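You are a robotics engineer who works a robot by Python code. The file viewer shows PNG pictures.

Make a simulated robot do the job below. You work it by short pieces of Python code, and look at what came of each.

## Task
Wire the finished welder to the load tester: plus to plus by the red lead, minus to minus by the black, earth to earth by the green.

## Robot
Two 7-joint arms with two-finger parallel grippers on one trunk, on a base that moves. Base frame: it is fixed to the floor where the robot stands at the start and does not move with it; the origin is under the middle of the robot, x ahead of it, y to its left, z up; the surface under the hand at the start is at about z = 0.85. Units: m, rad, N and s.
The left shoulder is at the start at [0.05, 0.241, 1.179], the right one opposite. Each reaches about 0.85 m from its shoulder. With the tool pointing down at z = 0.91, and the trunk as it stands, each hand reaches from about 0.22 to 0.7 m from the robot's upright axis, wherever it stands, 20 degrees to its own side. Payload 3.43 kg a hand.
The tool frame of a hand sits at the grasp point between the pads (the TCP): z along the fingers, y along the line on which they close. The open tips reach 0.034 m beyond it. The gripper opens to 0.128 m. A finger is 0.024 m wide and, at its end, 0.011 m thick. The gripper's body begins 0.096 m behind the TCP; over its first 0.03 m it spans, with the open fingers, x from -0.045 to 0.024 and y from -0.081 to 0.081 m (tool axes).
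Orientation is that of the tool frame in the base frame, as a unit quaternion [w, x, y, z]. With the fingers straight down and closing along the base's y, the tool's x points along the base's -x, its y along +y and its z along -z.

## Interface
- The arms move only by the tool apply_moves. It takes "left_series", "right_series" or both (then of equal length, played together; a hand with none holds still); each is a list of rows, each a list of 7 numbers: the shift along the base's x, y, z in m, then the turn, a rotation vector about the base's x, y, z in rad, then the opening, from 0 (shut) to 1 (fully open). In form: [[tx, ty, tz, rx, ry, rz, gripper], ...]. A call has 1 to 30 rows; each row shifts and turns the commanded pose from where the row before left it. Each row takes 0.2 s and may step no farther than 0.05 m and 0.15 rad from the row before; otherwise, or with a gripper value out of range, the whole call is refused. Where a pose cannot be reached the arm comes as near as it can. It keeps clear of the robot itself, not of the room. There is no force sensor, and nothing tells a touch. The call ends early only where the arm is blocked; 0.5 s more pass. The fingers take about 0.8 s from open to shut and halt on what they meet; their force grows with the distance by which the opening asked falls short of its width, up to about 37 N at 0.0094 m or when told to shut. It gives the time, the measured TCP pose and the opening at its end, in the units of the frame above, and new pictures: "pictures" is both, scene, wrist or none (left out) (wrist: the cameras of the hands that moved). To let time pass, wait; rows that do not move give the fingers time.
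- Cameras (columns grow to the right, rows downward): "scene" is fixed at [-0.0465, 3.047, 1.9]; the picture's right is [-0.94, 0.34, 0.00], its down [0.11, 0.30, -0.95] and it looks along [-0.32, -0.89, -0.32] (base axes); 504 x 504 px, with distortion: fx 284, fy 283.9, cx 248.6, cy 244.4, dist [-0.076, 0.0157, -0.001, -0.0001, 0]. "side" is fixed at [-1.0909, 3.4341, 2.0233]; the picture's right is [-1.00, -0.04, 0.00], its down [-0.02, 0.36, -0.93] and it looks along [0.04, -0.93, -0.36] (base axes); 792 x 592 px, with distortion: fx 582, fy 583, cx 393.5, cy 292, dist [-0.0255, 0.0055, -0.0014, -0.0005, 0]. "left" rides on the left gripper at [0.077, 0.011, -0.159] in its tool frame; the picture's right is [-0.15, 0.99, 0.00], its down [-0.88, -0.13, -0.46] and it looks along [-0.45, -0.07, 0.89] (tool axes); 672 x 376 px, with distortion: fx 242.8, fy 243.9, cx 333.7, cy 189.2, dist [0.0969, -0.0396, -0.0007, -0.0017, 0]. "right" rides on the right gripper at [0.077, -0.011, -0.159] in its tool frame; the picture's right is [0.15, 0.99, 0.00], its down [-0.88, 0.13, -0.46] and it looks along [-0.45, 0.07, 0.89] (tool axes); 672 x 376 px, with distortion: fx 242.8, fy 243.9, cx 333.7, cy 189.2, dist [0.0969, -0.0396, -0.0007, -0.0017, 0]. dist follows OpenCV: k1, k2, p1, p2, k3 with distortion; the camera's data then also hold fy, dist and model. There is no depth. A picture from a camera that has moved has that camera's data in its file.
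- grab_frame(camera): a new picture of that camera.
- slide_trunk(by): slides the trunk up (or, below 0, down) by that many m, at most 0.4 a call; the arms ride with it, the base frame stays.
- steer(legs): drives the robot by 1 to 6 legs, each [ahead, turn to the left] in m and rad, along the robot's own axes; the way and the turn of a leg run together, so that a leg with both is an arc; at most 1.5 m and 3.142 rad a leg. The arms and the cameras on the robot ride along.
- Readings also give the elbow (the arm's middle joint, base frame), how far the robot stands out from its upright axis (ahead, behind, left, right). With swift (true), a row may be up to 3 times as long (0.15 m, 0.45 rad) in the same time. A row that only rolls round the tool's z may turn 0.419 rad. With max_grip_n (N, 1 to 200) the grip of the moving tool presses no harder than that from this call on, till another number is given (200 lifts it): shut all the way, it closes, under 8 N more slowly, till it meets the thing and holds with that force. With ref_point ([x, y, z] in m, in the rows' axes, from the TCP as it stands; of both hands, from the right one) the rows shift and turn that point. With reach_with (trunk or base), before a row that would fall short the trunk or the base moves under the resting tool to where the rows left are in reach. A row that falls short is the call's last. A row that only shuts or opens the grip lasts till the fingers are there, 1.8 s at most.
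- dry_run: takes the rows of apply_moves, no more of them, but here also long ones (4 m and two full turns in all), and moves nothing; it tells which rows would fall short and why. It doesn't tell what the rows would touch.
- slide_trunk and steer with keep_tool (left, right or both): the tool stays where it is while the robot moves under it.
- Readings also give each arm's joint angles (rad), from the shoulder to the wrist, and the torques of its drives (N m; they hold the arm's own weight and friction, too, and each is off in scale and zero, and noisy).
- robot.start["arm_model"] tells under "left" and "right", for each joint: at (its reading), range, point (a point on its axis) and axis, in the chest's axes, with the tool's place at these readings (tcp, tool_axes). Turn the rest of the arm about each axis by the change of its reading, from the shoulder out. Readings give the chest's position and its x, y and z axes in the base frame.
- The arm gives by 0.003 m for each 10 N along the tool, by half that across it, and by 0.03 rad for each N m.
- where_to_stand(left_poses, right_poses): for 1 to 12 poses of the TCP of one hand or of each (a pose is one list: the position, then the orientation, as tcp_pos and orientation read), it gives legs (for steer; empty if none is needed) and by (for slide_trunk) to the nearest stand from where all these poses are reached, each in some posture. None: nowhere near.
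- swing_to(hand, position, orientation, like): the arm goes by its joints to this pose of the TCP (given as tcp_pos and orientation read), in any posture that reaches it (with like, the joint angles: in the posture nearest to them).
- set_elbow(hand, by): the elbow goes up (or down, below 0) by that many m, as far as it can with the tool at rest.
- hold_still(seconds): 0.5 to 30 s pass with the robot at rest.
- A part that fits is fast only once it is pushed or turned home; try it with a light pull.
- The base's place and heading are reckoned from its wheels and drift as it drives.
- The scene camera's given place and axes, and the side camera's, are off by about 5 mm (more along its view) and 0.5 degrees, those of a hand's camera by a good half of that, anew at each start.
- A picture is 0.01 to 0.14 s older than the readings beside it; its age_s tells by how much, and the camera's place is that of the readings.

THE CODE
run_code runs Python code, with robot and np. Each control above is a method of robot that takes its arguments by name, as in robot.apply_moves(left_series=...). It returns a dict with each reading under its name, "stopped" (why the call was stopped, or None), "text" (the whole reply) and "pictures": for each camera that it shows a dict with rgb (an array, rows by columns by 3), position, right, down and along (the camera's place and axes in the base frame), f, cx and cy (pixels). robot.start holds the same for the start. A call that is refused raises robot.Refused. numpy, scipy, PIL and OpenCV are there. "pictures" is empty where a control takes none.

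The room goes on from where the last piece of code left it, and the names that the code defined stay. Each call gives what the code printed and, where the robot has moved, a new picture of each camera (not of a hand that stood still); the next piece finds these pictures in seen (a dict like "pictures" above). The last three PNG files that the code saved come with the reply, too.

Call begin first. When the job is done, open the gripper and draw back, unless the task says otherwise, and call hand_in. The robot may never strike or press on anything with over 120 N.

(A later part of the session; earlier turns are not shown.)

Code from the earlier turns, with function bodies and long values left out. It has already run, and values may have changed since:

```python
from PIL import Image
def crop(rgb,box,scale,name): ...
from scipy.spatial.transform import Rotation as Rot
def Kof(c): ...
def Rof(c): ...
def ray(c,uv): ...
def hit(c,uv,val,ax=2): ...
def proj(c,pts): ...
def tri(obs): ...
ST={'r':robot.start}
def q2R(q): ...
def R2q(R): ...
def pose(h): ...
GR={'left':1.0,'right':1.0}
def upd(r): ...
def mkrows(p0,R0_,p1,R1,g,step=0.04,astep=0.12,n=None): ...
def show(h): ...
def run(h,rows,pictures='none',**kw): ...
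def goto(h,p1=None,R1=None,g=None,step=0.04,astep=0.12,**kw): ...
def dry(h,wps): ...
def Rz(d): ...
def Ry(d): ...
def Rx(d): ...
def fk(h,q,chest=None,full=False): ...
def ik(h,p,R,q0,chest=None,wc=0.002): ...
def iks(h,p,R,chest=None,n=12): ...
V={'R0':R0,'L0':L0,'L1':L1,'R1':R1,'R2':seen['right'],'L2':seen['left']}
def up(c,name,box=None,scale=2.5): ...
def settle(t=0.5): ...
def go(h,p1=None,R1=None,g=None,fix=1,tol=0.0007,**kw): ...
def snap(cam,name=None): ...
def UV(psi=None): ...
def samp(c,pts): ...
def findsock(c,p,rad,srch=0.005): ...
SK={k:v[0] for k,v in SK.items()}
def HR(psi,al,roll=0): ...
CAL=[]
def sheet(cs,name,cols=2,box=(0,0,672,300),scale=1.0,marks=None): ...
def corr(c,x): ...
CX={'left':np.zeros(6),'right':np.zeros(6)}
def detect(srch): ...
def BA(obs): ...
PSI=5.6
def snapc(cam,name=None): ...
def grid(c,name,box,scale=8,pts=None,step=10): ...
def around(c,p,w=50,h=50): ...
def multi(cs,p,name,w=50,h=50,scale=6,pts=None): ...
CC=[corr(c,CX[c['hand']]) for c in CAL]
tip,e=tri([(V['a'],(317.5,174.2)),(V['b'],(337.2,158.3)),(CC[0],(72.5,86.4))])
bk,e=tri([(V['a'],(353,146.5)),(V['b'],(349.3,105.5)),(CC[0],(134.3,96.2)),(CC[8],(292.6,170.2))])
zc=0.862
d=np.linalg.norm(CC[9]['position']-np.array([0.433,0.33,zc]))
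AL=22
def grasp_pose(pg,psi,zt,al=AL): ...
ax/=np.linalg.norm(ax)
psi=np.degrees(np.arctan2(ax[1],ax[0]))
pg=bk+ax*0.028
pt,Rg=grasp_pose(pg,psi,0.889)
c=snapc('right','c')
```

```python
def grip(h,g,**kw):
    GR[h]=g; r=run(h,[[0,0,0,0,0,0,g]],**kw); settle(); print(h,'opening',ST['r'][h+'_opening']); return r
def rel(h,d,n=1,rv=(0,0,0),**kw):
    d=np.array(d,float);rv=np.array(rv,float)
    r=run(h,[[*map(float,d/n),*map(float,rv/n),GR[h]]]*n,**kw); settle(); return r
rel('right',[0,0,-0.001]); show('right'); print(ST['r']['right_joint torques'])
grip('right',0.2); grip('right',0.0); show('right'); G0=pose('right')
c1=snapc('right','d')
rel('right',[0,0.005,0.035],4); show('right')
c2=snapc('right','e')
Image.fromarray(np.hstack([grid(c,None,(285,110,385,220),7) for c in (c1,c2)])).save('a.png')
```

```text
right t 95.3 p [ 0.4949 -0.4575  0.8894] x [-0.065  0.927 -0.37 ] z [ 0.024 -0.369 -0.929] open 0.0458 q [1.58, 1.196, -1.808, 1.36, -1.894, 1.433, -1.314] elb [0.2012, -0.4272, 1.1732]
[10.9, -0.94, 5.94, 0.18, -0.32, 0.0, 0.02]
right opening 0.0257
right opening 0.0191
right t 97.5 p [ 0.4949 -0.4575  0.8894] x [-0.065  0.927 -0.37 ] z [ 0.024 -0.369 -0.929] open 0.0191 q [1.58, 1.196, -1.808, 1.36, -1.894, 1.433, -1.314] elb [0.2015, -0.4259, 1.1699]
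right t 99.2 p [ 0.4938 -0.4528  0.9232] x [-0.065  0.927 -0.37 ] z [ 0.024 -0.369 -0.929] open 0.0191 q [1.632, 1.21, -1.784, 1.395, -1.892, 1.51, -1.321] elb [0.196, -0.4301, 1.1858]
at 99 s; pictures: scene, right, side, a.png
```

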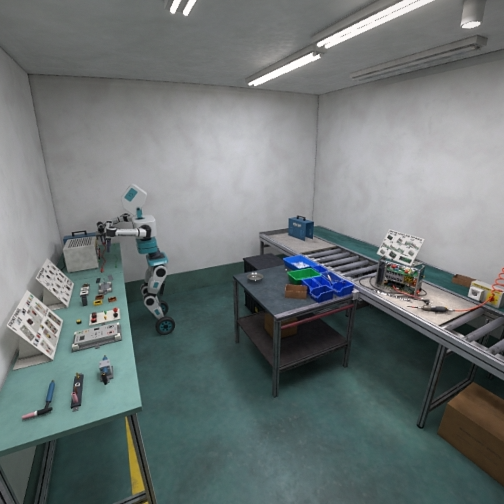

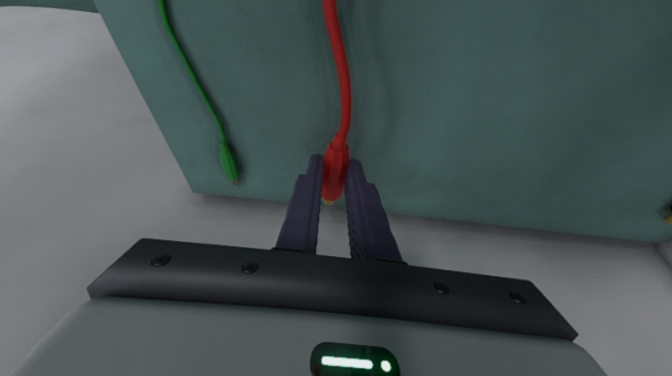

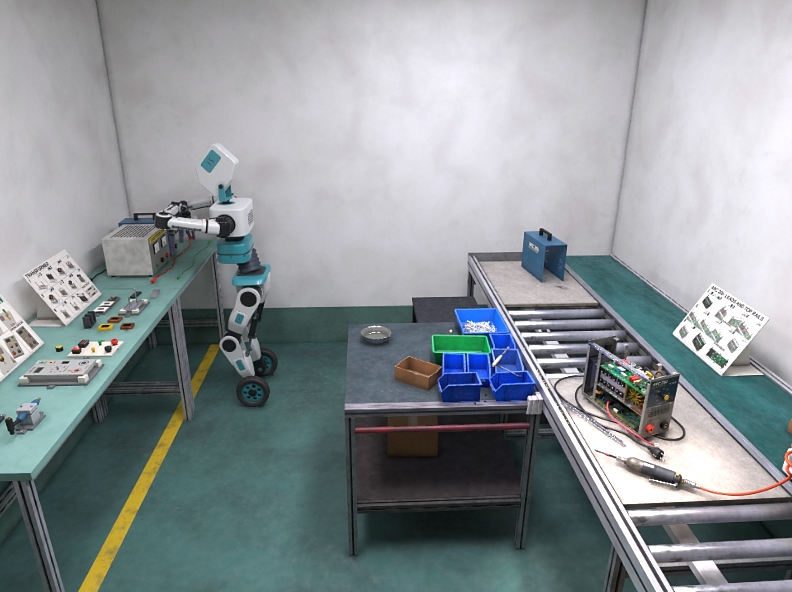

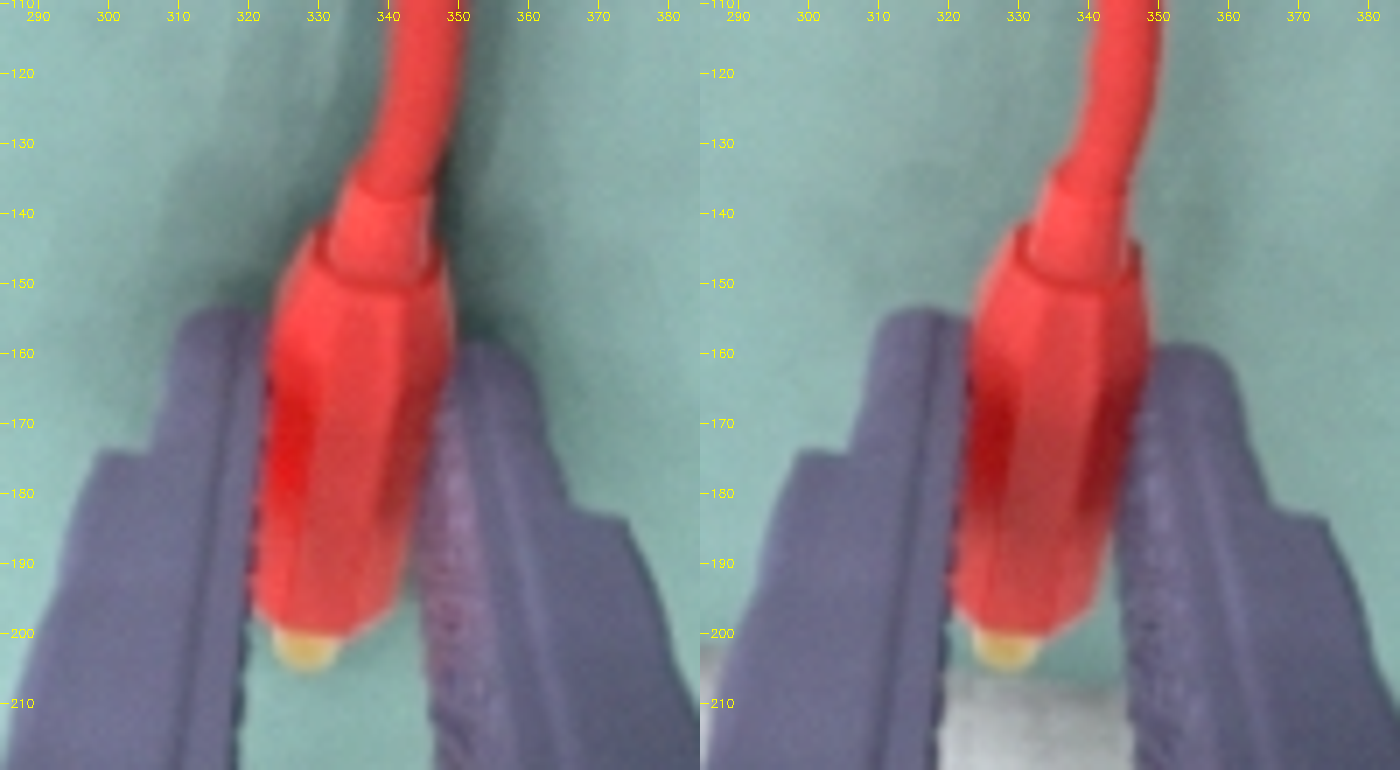

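```python
HOLD={}
def sethold(h,G,tipend,axis):
    p,R=G; HOLD[h]={'tip':R.inv().apply(tipend-p),'ax':R.inv().apply(axis)}
def heldtip(h):
    p,R=pose(h); return p+R.apply(HOLD[h]['tip']),R.apply(HOLD[h]['ax'])
def plugpose(h,tipw,psi=None,roll=0):
    psi=PSI if psi is None else psi
    a=HOLD[h]['ax']; y=np.array([0,1.,0]); y=y-a*(a@y); y/=np.linalg.norm(y)
    T=np.array([a,y,np.cross(a,y)]).T
    R=Rz(psi)*Rx(roll)*Rot.from_matrix(T.T)
    return np.array(tipw)-R.apply(HOLD[h]['tip']),R
te=bk+ax*0.071; te[2]=0.8625
sethold('right',G0,te,ax); print(HOLD)
U,Vv,Z=UV()
w1=plugpose('right',[0.49,-0.37,0.92],-45); w2=plugpose('right',[0.47,-0.24,0.92],-10); w3=plugpose('right',SK['W+']-0.02*U)
print(w3[0],w3[1].as_matrix())
r=dry('right',[w1,w2,w3])
if 'every row' in r['text']:
    goto('right',*w1,step=0.025,astep=0.08); goto('right',*w2,step=0.025,astep=0.08); go('right',*w3,step=0.02,astep=0.08); show('right')
snapc('left','l');
```

```text
{'right': {'tip': array([-0.0401, -0.0014,  0.0449]), 'ax': array([-0.9292, -0.0009,  0.3697])}}
[ 0.4314 -0.1777  0.9276] [[-0.9247 -0.0985  0.3679]
 [-0.0915  0.9951  0.0364]
 [-0.3697  0.     -0.9292]]
every row is in reach
right t 106.4 p [ 0.433  -0.178   0.9265] x [-0.923 -0.097 -0.374] z [ 0.372  0.037 -0.928] open 0.0191 q [1.597, 1.267, -1.719, 2.225, -1.97, 1.26, -2.114] elb [0.1788, -0.4336, 1.1759]
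at 106 s; pictures: scene, right, side
```

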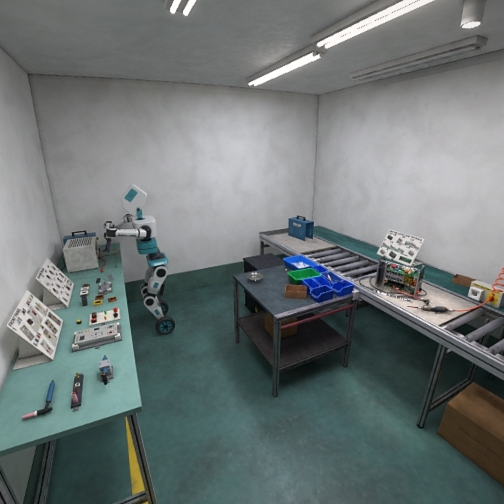

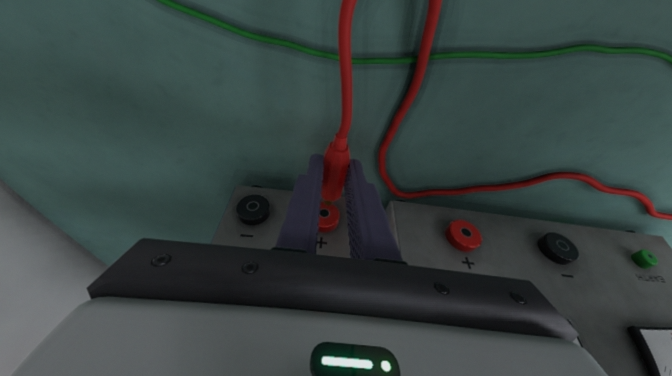

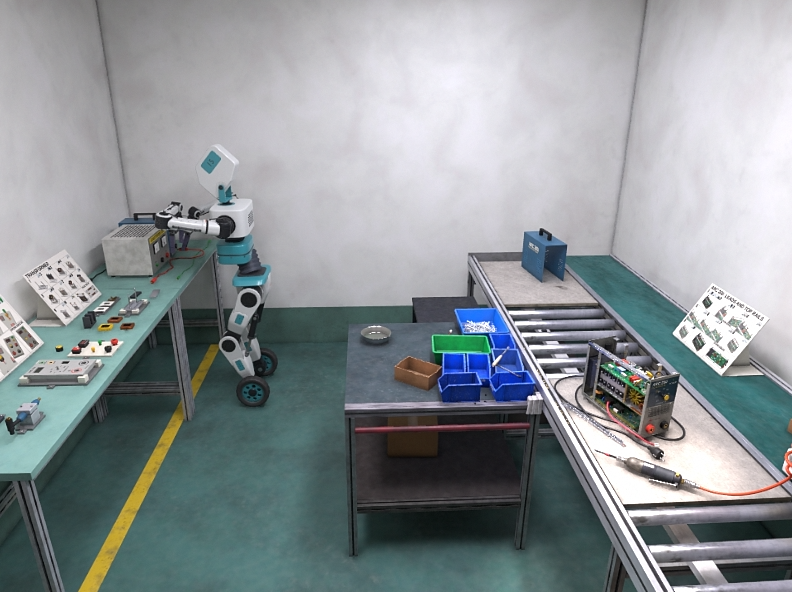

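```python
wl=([0.41,-0.045,0.92],HR(-62,40))
r=dry('left',[wl])
if 'every row' in r['text']:
    go('left',*wl,g=0.45,fix=0); settle(); show('left'); show('right')
def both(): settle(); return snapc('right'),snapc('left')
cr,cl=both()
t,a=heldtip('right')
multi([cr,cl],SK['W+']-0.02*U,'a.png',50,45,7,pts=[t,t-0.016*a,t-0.072*a,SK['W+']])
```

```text
every row is in reach
left t 109.9 p [ 0.4102 -0.0436  0.9199] x [-0.367  0.671 -0.644] z [ 0.302 -0.569 -0.765] open 0.058 q [1.508, 0.164, -1.766, 1.745, 1.086, -0.763, 0.62] elb [0.2962, 0.384, 1.1583]
right t 109.9 p [ 0.433  -0.1781  0.9266] x [-0.923 -0.097 -0.374] z [ 0.372  0.037 -0.928] open 0.0191 q [1.588, 1.265, -1.726, 2.224, -1.983, 1.25, -2.11] elb [0.1818, -0.4358, 1.1798]
[(277, 156), (297, 168)] 7
at 110 s; pictures: scene, left, side, a.png
```

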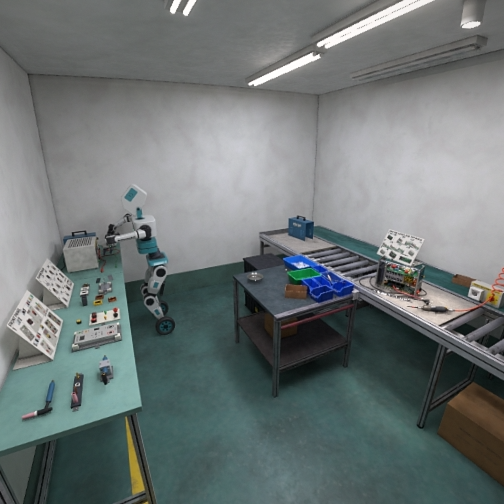

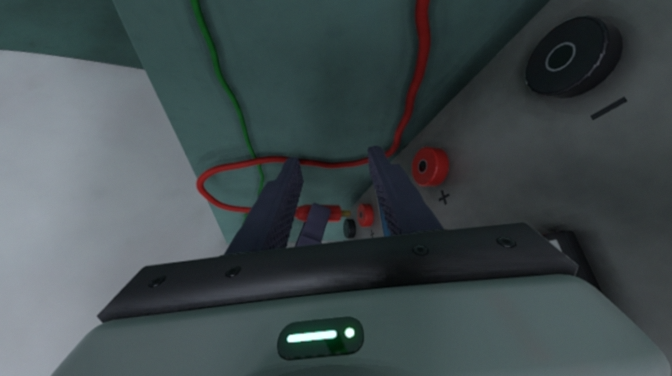

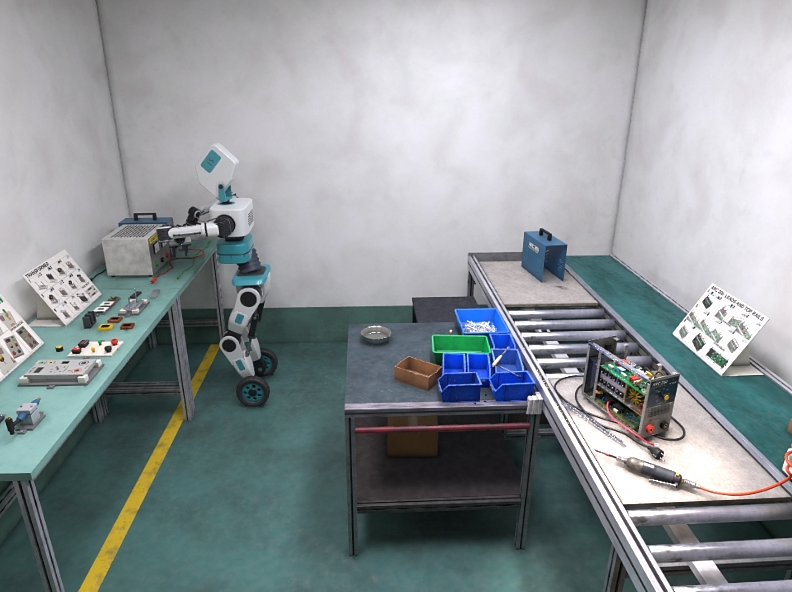

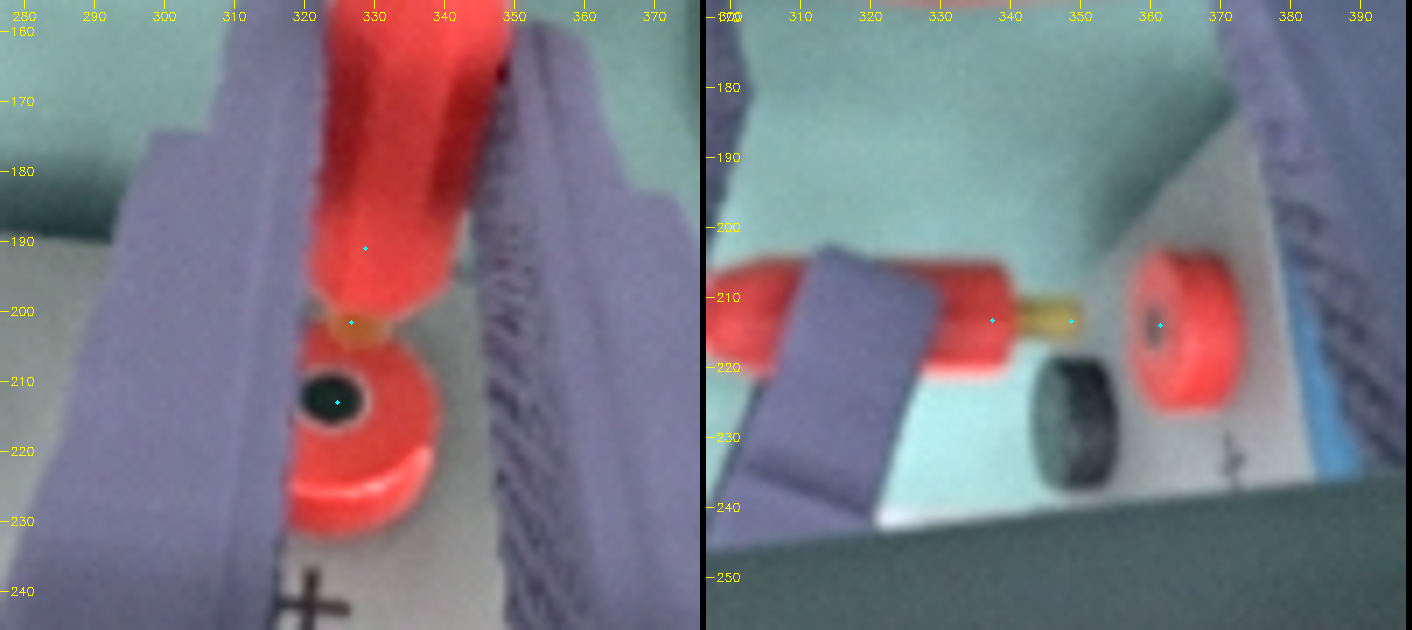

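```python
def loc(d): U,Vv,Z=UV(); return np.array([d@U,d@Vv,d@Z])*1000
def diff(cs,tips,socks):
    t,e1=tri(list(zip(cs,tips))); s,e2=tri(list(zip(cs,socks))); print('tip',t,e1,'sock',s,e2,'\nsock-tip mm (u,v,z)',loc(s-t).round(2)); return t,s
print(findsock(cr,SK['W+'],0.006,0.002),findsock(cl,SK['W+'],0.009,0.002))
t2,s2=diff([cr,cl],[(327.9,201.9),(349.2,213.0)],[(323.9,212.5),(360.4,214.4)])
print('pred',loc(SK['W+']-t))
p0,Rr=pose('right'); target=p0+(s2-t2)-0.006*U
go('right',target,Rr,step=0.005,fix=3,tol=0.0004); show('right'); print(loc(pose('right')[0]-target))
cr,cl=both()
tp=t2+pose('right')[0]-p0
multi([cr,cl],s2,'a.png',30,28,12,pts=[tp,tp-0.016*U,s2])
```

```text
(array([323.7376, 212.3467]), np.float64(0.06456821951134802)) (array([360.3915, 214.0882]), np.float64(0.1538762311866509))
tip [ 0.487  -0.1726  0.8998] [array([ 0. , -0.1]), array([0. , 0.1])] sock [ 0.504  -0.1728  0.901 ] [array([ 0., -0.]), array([0., 0.])] 
sock-tip mm (u,v,z) [16.88 -1.92  1.15]
pred [18.2777  0.2742  0.7825]
right t 115.1 p [ 0.4446 -0.1788  0.927 ] x [-0.923 -0.097 -0.374] z [ 0.372  0.037 -0.928] open 0.0191 q [1.587, 1.248, -1.717, 2.178, -1.969, 1.244, -2.136] elb [0.1898, -0.4336, 1.1802]
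[ 0.5829 -0.0047 -0.7498]
[(296, 177), (330, 186)] 12
at 116 s; pictures: scene, right, side, a.png
```

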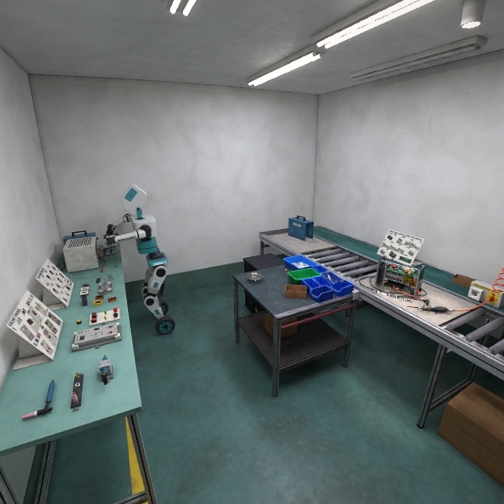

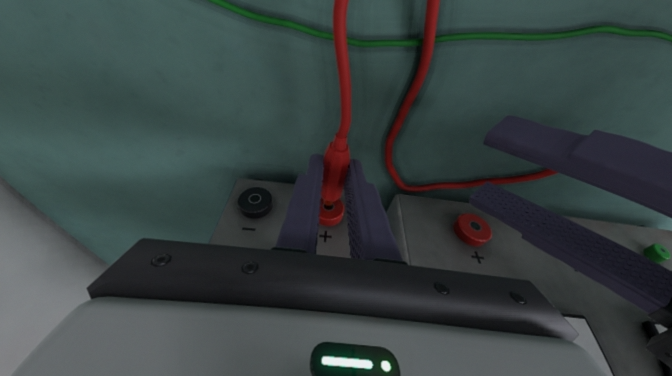

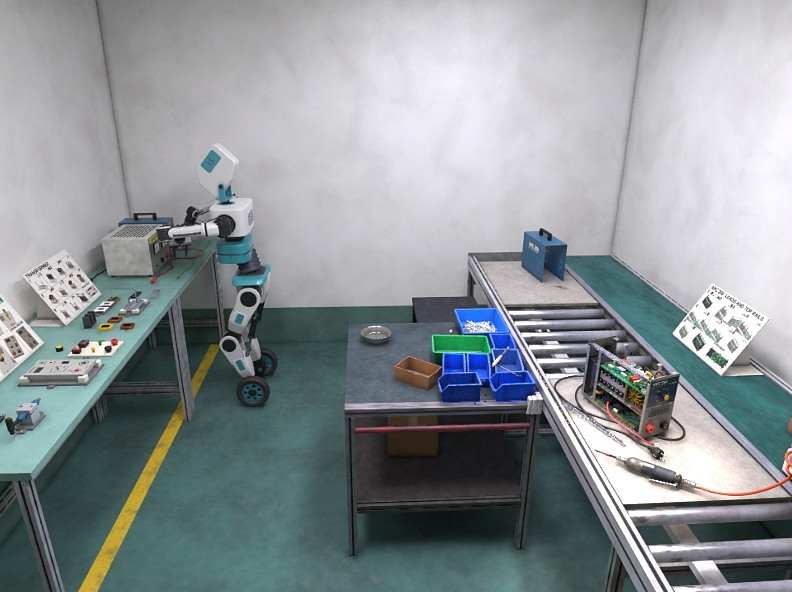

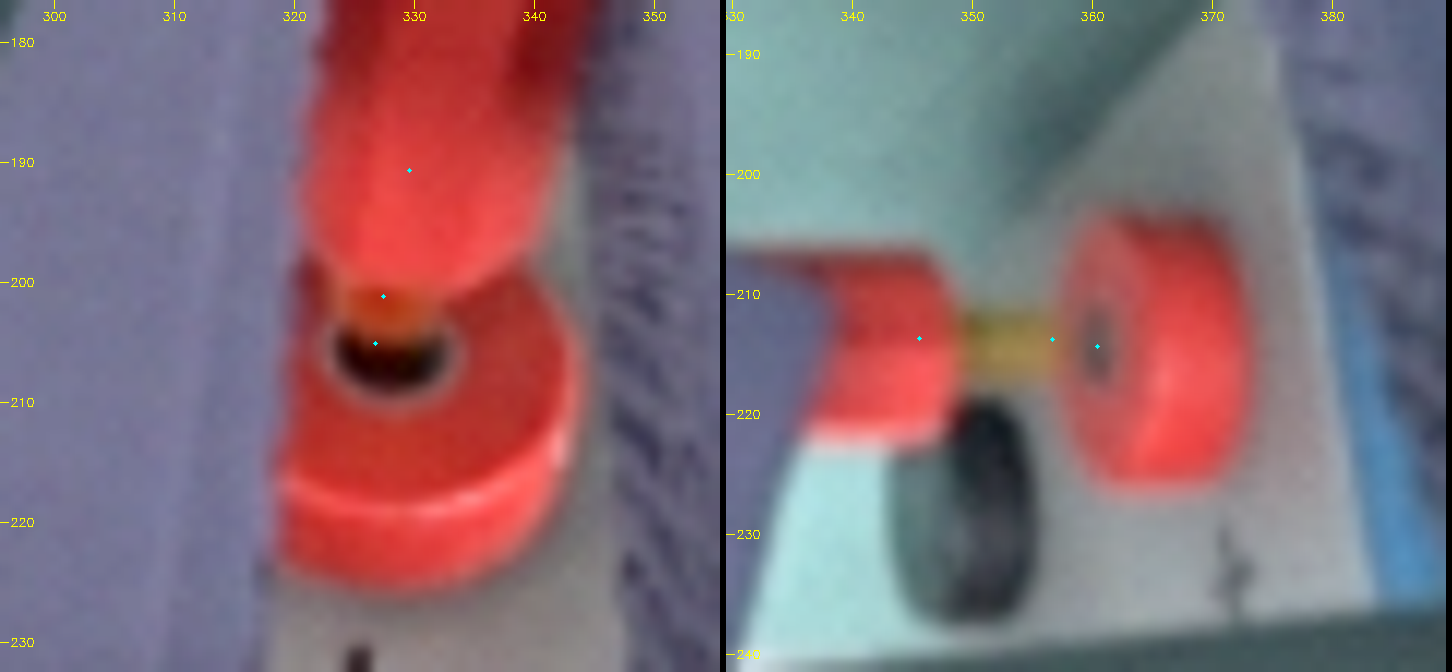

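```python
def nud(h,du,dv,dz,n=1,**kw):
    U,Vv,Z=UV(); p0=pose(h)[0]; r=rel(h,(du*U+dv*Vv+dz*Z)/1000,n,**kw); print('moved',loc(pose(h)[0]-p0).round(2),'tq',ST['r'][h+'_joint torques']); return r
nud('right',2,1.0,0)
cr,cl=both()
tp=t2+pose('right')[0]-p0
multi([cr,cl],s2,'a.png',30,28,12,pts=[tp,tp-0.016*U,s2])
```

```text
moved [0.41 0.06 0.1 ] tq [9.06, -0.04, 6.31, 1.04, -0.29, -0.43, 0.07]
[(298, 175), (330, 186)] 12
at 117 s; pictures: scene, side, a.png
```

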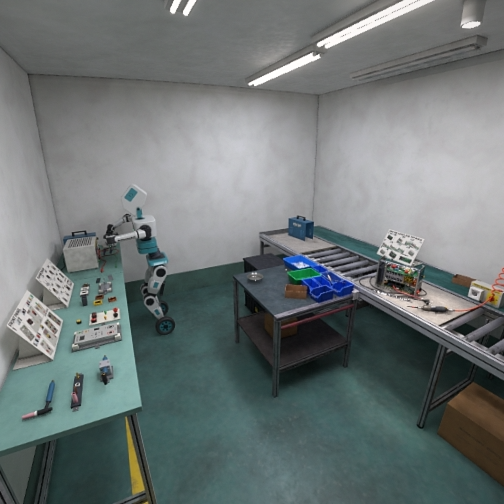

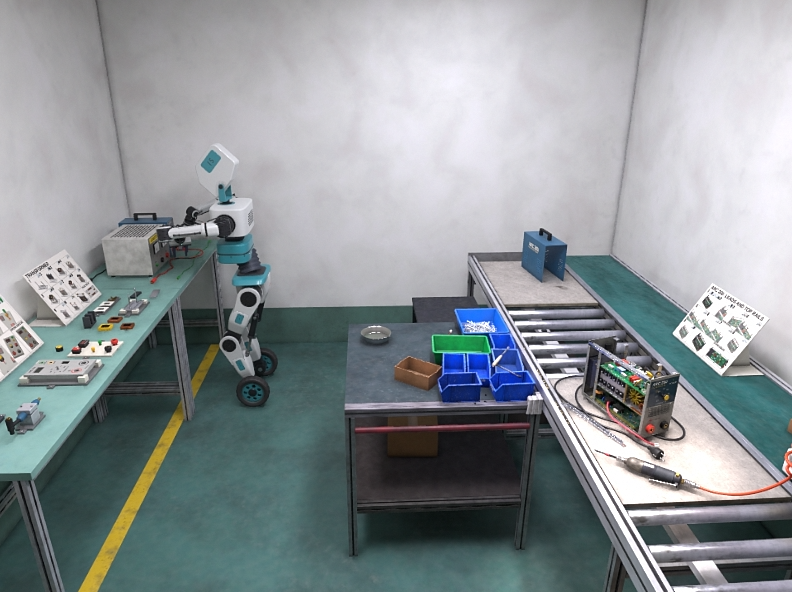

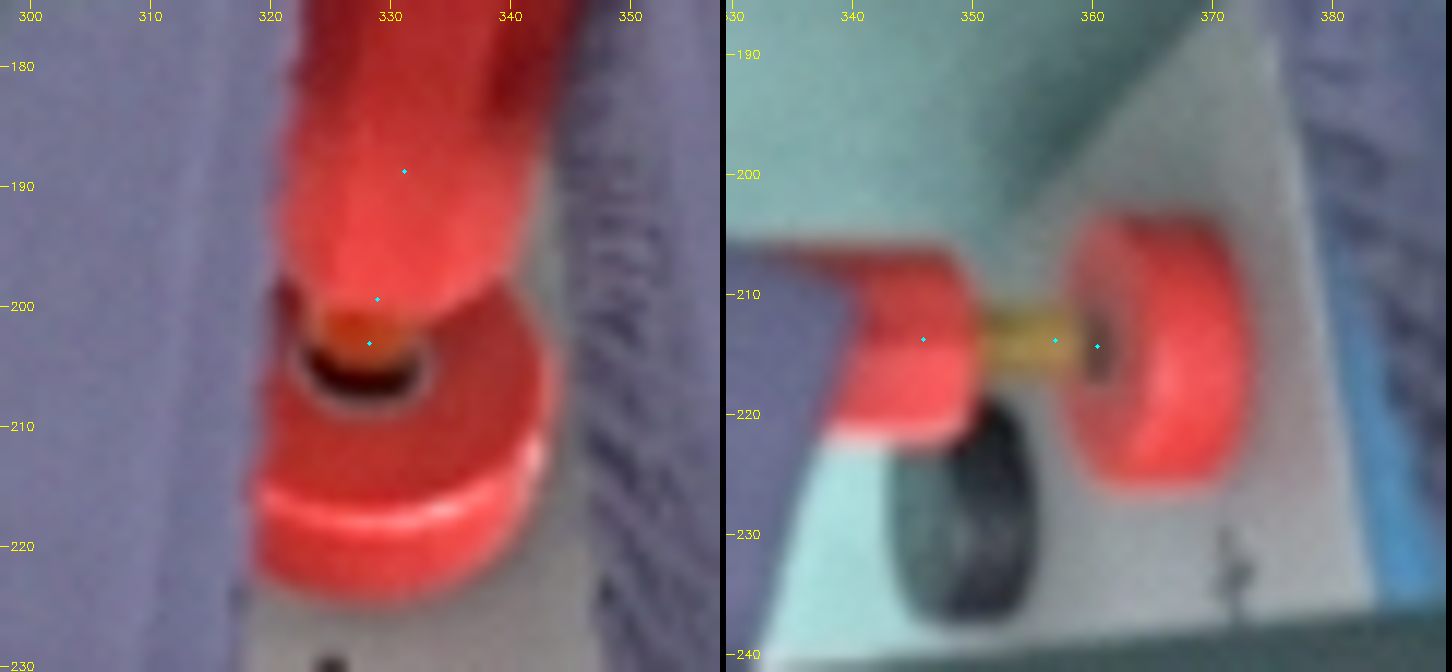

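```python
HOLD['right']['tip']=Rr.inv().apply(t2-p0)
nud('right',9,0.4,0.2,4)
cr,cl=both()
tp,a=heldtip('right'); print(loc(s2-tp),loc(a))
multi([cr,cl],s2,'a.png',30,28,12,pts=[tp,tp-0.016*a,s2])
```

```text
moved [8.85 1.14 1.9 ] tq [10.02, -1.38, 7.39, 0.53, -0.76, -0.99, 0.05]
[-3.768  -0.7575 -1.1157] [999.9984   0.2567   1.7866]
[(298, 170), (330, 186)] 12
at 119 s; pictures: scene, right, side, a.png
```

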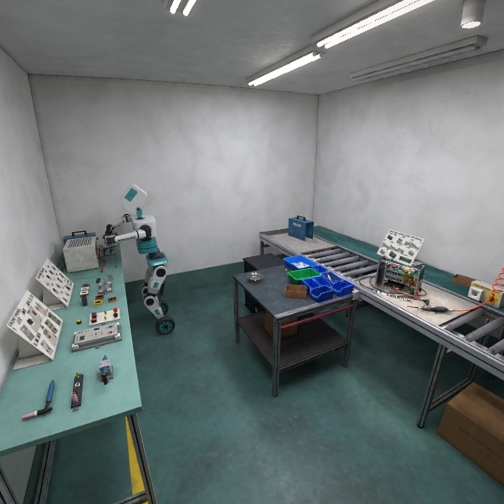

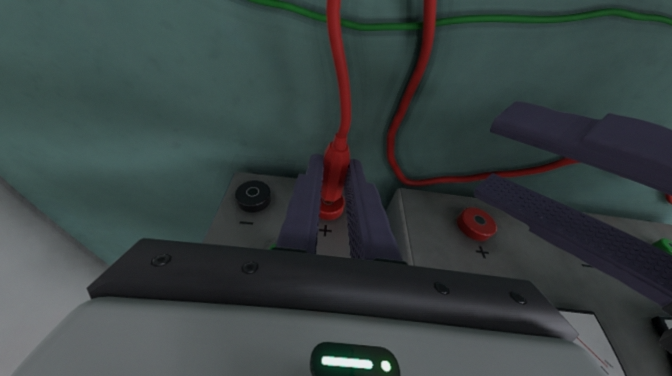

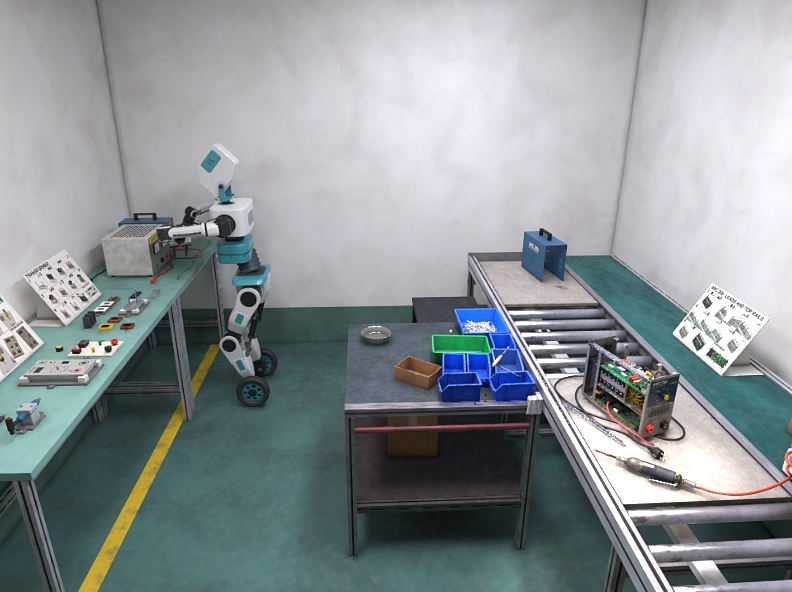

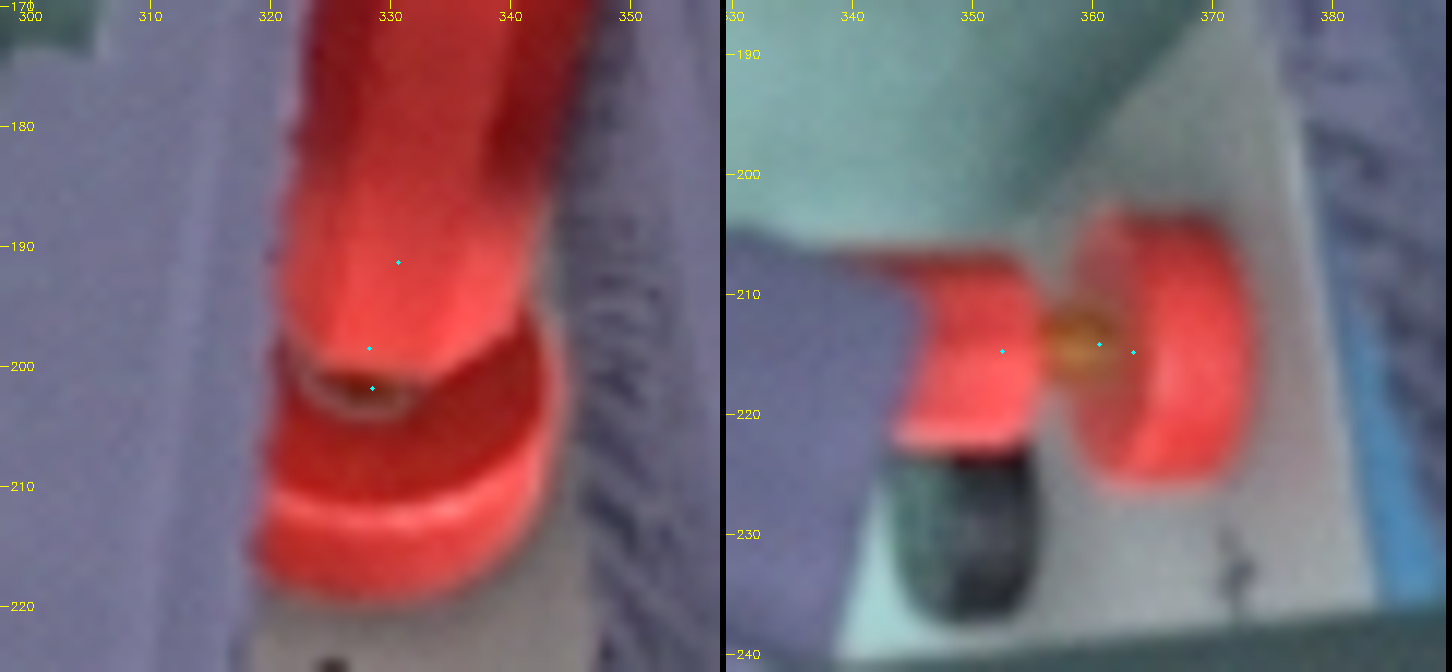

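```python
ims=[]
for i in range(3):
    nud('right',4,0,-0.2,2)
    tp,a=heldtip('right'); print(loc(s2-tp).round(2),loc(a).round(0))
    cl=snapc('left'); ims.append(grid(cl,None,(335,195,380,235),11,pts=[tp-0.016*a,s2]))
Image.fromarray(np.hstack(ims)).save('a.png')
```

```text
moved [ 3.43 -0.84 -0.9 ] tq [9.61, -1.38, 6.66, 0.23, -0.73, -0.98, 0.05]
[-7.21 -0.14 -0.23] [1000.    1.    2.]
moved [ 2.12 -0.91  0.8 ] tq [10.95, -1.62, 7.41, -1.47, -1.76, -1.53, 0.12]
[-9.28  0.5  -0.93] [1000.    6.    0.]
moved [0.87 1.72 0.3 ] tq [11.6, -2.0, 8.33, -2.32, -2.46, -2.2, 0.12]
[-9.93 -0.96 -0.78] [1000.    1.   -8.]
at 123 s; pictures: scene, right, side, a.png
```

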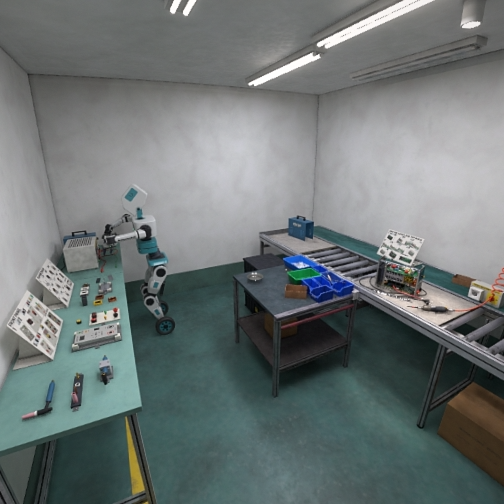

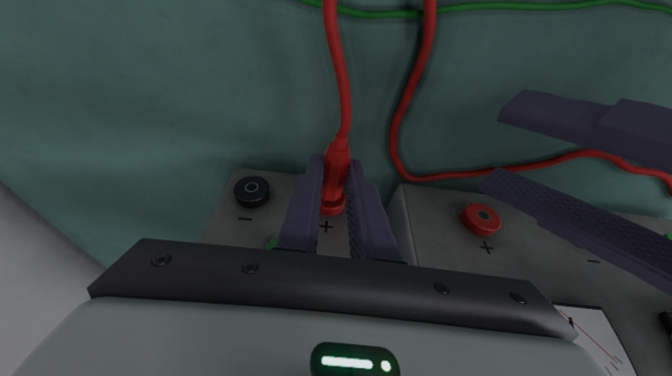

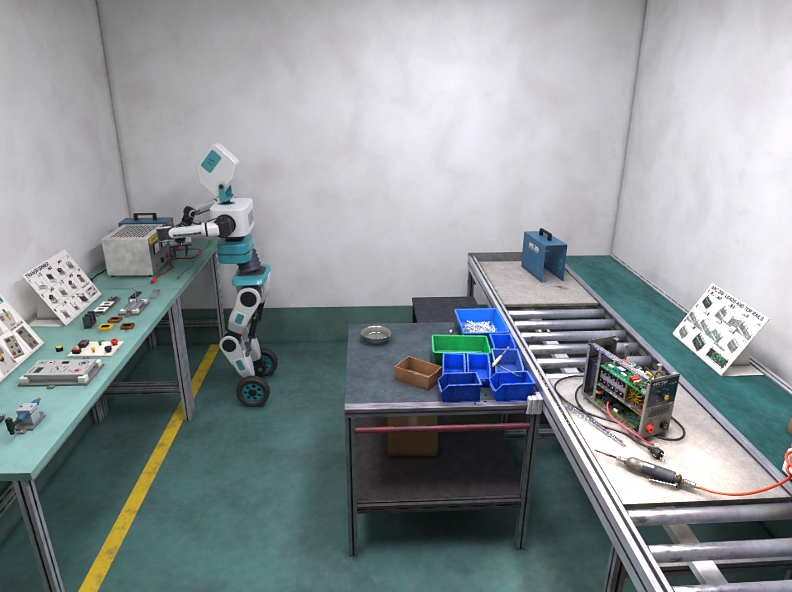

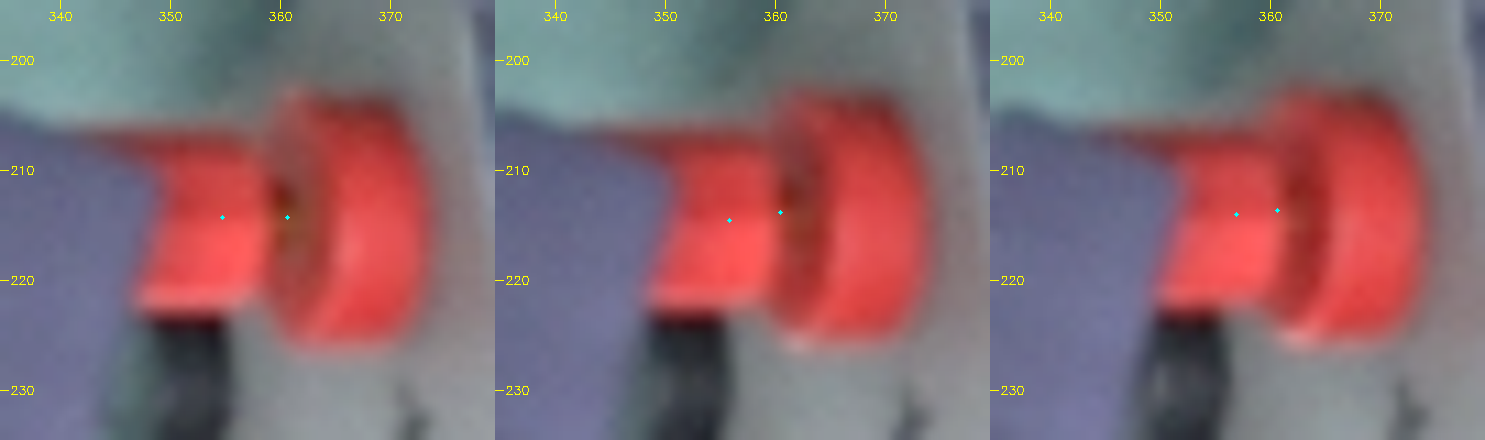

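```python
def jac(h,q,pt=None):
    p,A=fk(h,q); J=np.zeros((6,7)); off=np.zeros(3) if pt is None else pt
    for i in range(7):
        q2=np.array(q,float); q2[i]+=1e-5; p2,A2=fk(h,q2)
        J[:3,i]=((p2+A2@off)-(p+A@off))/1e-5; J[3:,i]=Rot.from_matrix(A2@A.T).as_rotvec()/1e-5
    return J
def tq(h): return np.array(ST['r'][h+'_joint torques'])
TQ0={'right':np.array([9.2,-0.5,6.3,0.9,-0.3,-0.43,0.06])}
def force(h):
    J=jac(h,ST['r'][h+'_joint angles'],HOLD[h]['tip'])[:3]; w=np.array([1,1,1,1,4,4,4.])
    F=np.linalg.lstsq(J.T*w[:,None],(tq(h)-TQ0[h])*w,rcond=None)[0]; return (loc(F)/1000).round(1)
print(force('right'))
ims=[]
for i in range(3):
    nud('right',3,0,0,2)
    tp,a=heldtip('right'); print(loc(s2-tp).round(2),loc(a).round(0),'F',force('right'))
    cl=snapc('left'); ims.append(grid(cl,None,(335,195,380,235),11,pts=[tp-0.016*a,s2]))
    if force('right')[0]>28: break
Image.fromarray(np.hstack(ims)).save('a.png')
```

```text
[13.8  0.7 -3.6]
moved [ 4.56 -0.65 -1.3 ] tq [11.58, -1.8, 8.36, -2.01, -2.3, -2.07, 0.11]
[-14.48  -0.51   0.52] [1000.    5.   -8.] F [12.4  0.6 -2.7]
moved [ 0.2  -0.02  0.1 ] tq [12.62, -1.62, 9.06, -3.36, -3.04, -2.55, 0.19]
[-14.63  -0.56   0.52] [1000.    6.  -10.] F [16.5  0.1 -3.3]
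moved [ 1.05 -0.6   0.7 ] tq [14.14, -3.35, 10.65, -4.2, -4.01, -3.79, 0.2]
[-15.33   0.17   0.49] [1000.    5.  -22.] F [22.9  1.8 -3.9]
at 126 s; pictures: scene, right, side, a.png
```

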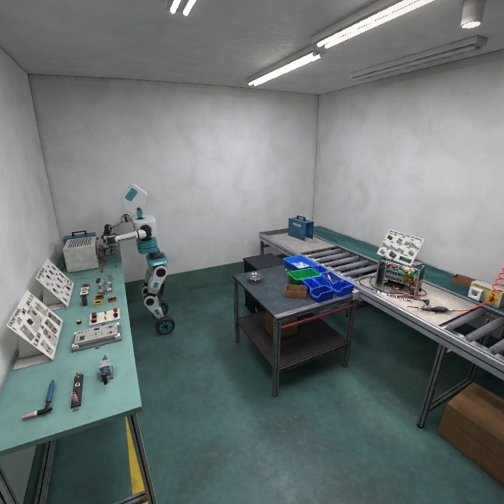

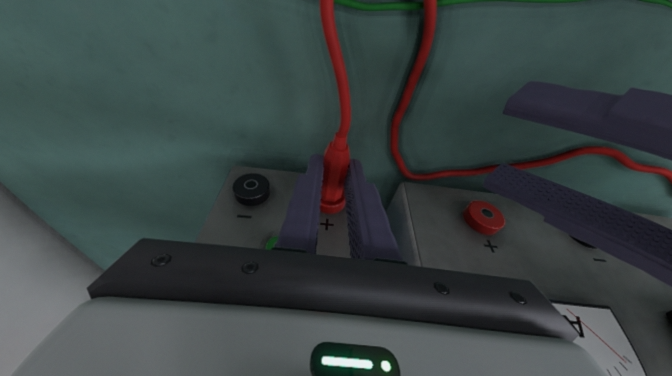

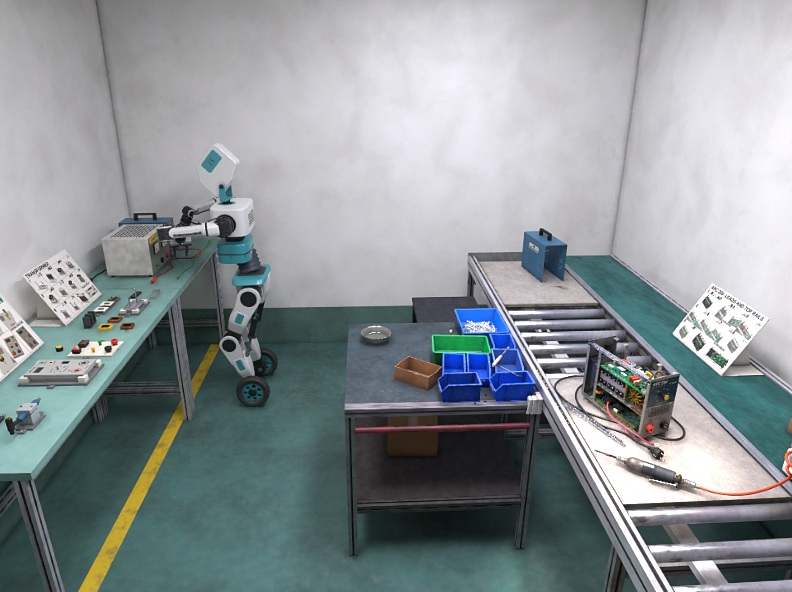

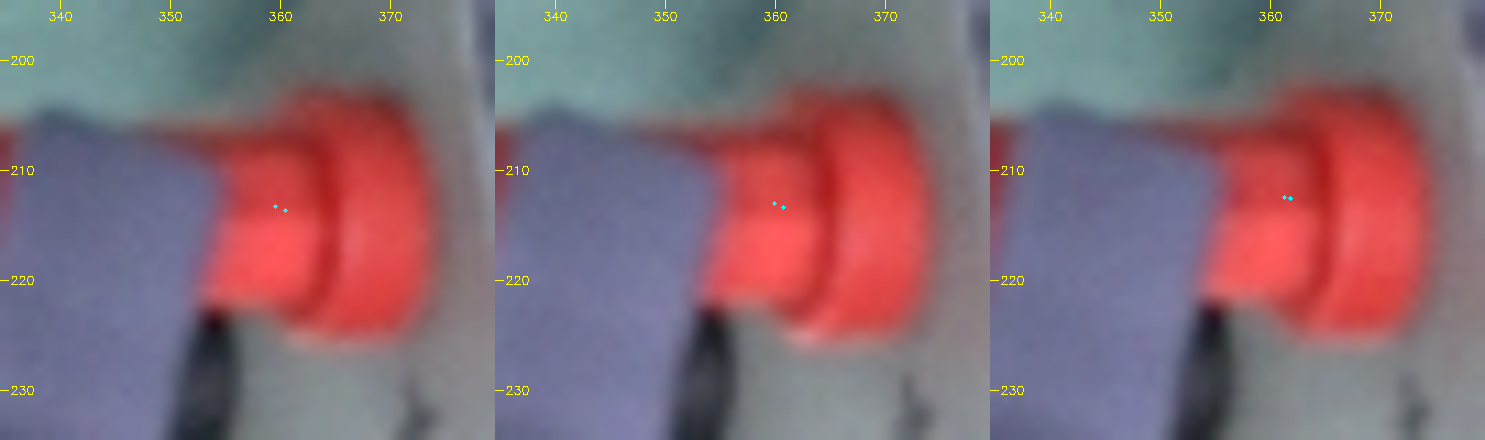

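```python
ims=[]
for d in [-9,-4,-3,-2]:
    nud('right',d,0,0,2)
    tp,a=heldtip('right'); print(loc(s2-tp).round(2),loc(a).round(0),'F',force('right'))
    cl=snapc('left'); ims.append(grid(cl,None,(335,195,380,235),9,pts=[tp-0.016*a,s2]))
    if force('right')[0]<-4: break
Image.fromarray(np.hstack(ims)).save('a.png')
```

```text
moved [-0.89  0.19 -1.4 ] tq [10.7, -1.33, 7.43, -0.49, -1.36, -1.22, 0.24]
[-14.91  -0.05   0.99] [1000.    4.   -6.] F [ 6.   0.1 -0.8]
moved [-0.2   0.02 -0.3 ] tq [9.39, -0.05, 6.78, 1.13, -0.36, -0.45, 0.25]
[-14.87  -0.06   0.97] [1000.    4.    0.] F [-0.5 -0.2  1.2]
moved [-0.32 -0.17  0.5 ] tq [8.01, 0.15, 5.16, 2.11, 0.69, 0.68, 0.27]
[-14.77   0.32   0.02] [1000.   -0.    8.] F [-7.  -1.2  1.7]
at 130 s; pictures: scene, side, a.png
```

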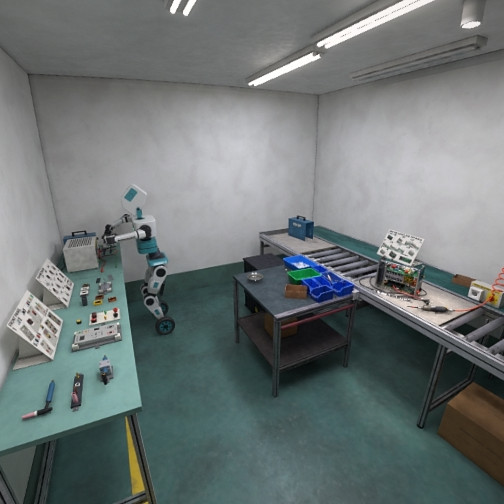

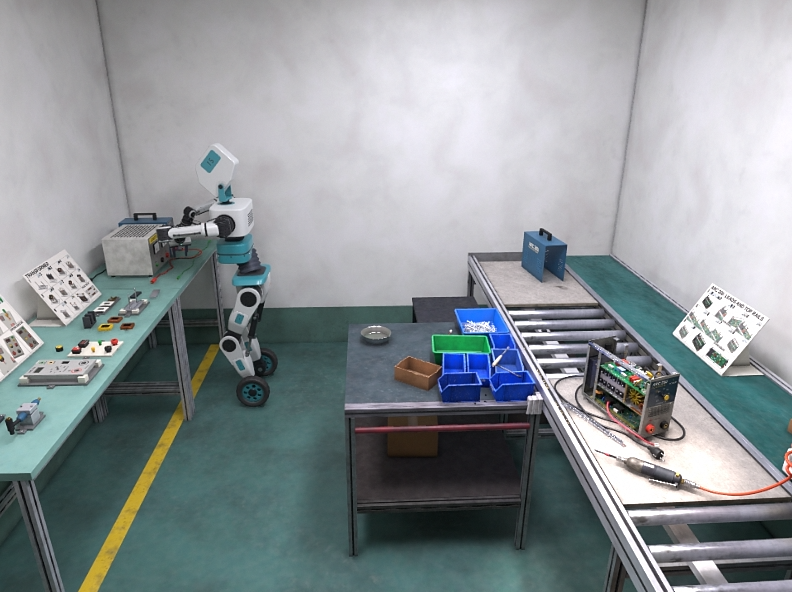

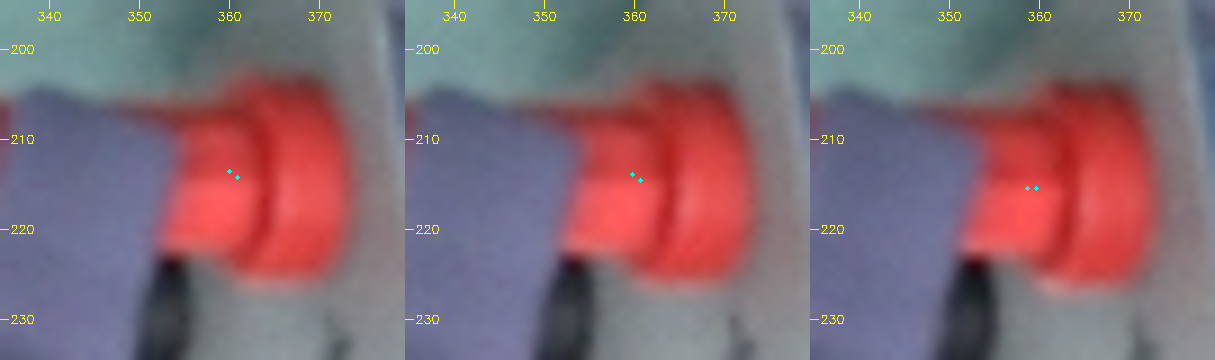

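```python
nud('right',8,0,0,2); print(force('right')); nud('right',-4,0,0,1); print(force('right'))
grip('right',0.36)
p,R=pose('right'); z=R.as_matrix()[:,2]
go('right',p-0.07*z,R,step=0.015,fix=0)
cl=snapc('left'); grid(cl,'a.png',(280,170,400,250),10)
go('left',[0.38,0.10,1.0],HR(0,20),fix=0)
go('right',[0.40,-0.25,1.02],HR(5,15),fix=0)
w=[([0.40,0.25,0.99],HR(50,20)),([0.42,0.30,0.945],HR(94,22))]
dry('left',w)
```

```text
moved [ 1.17  1.69 -0.8 ] tq [11.34, -1.43, 7.69, -1.11, -1.46, -1.55, 0.21]
[ 7.3  0.6 -0.8]
moved [-0.21 -0.08 -0.3 ] tq [8.91, 0.06, 6.45, 0.98, -0.23, -0.41, 0.17]
[-0.4 -0.1  0.2]
right opening 0.0464
every row is in reach
at 139 s; pictures: scene, right, left, side, a.png
```

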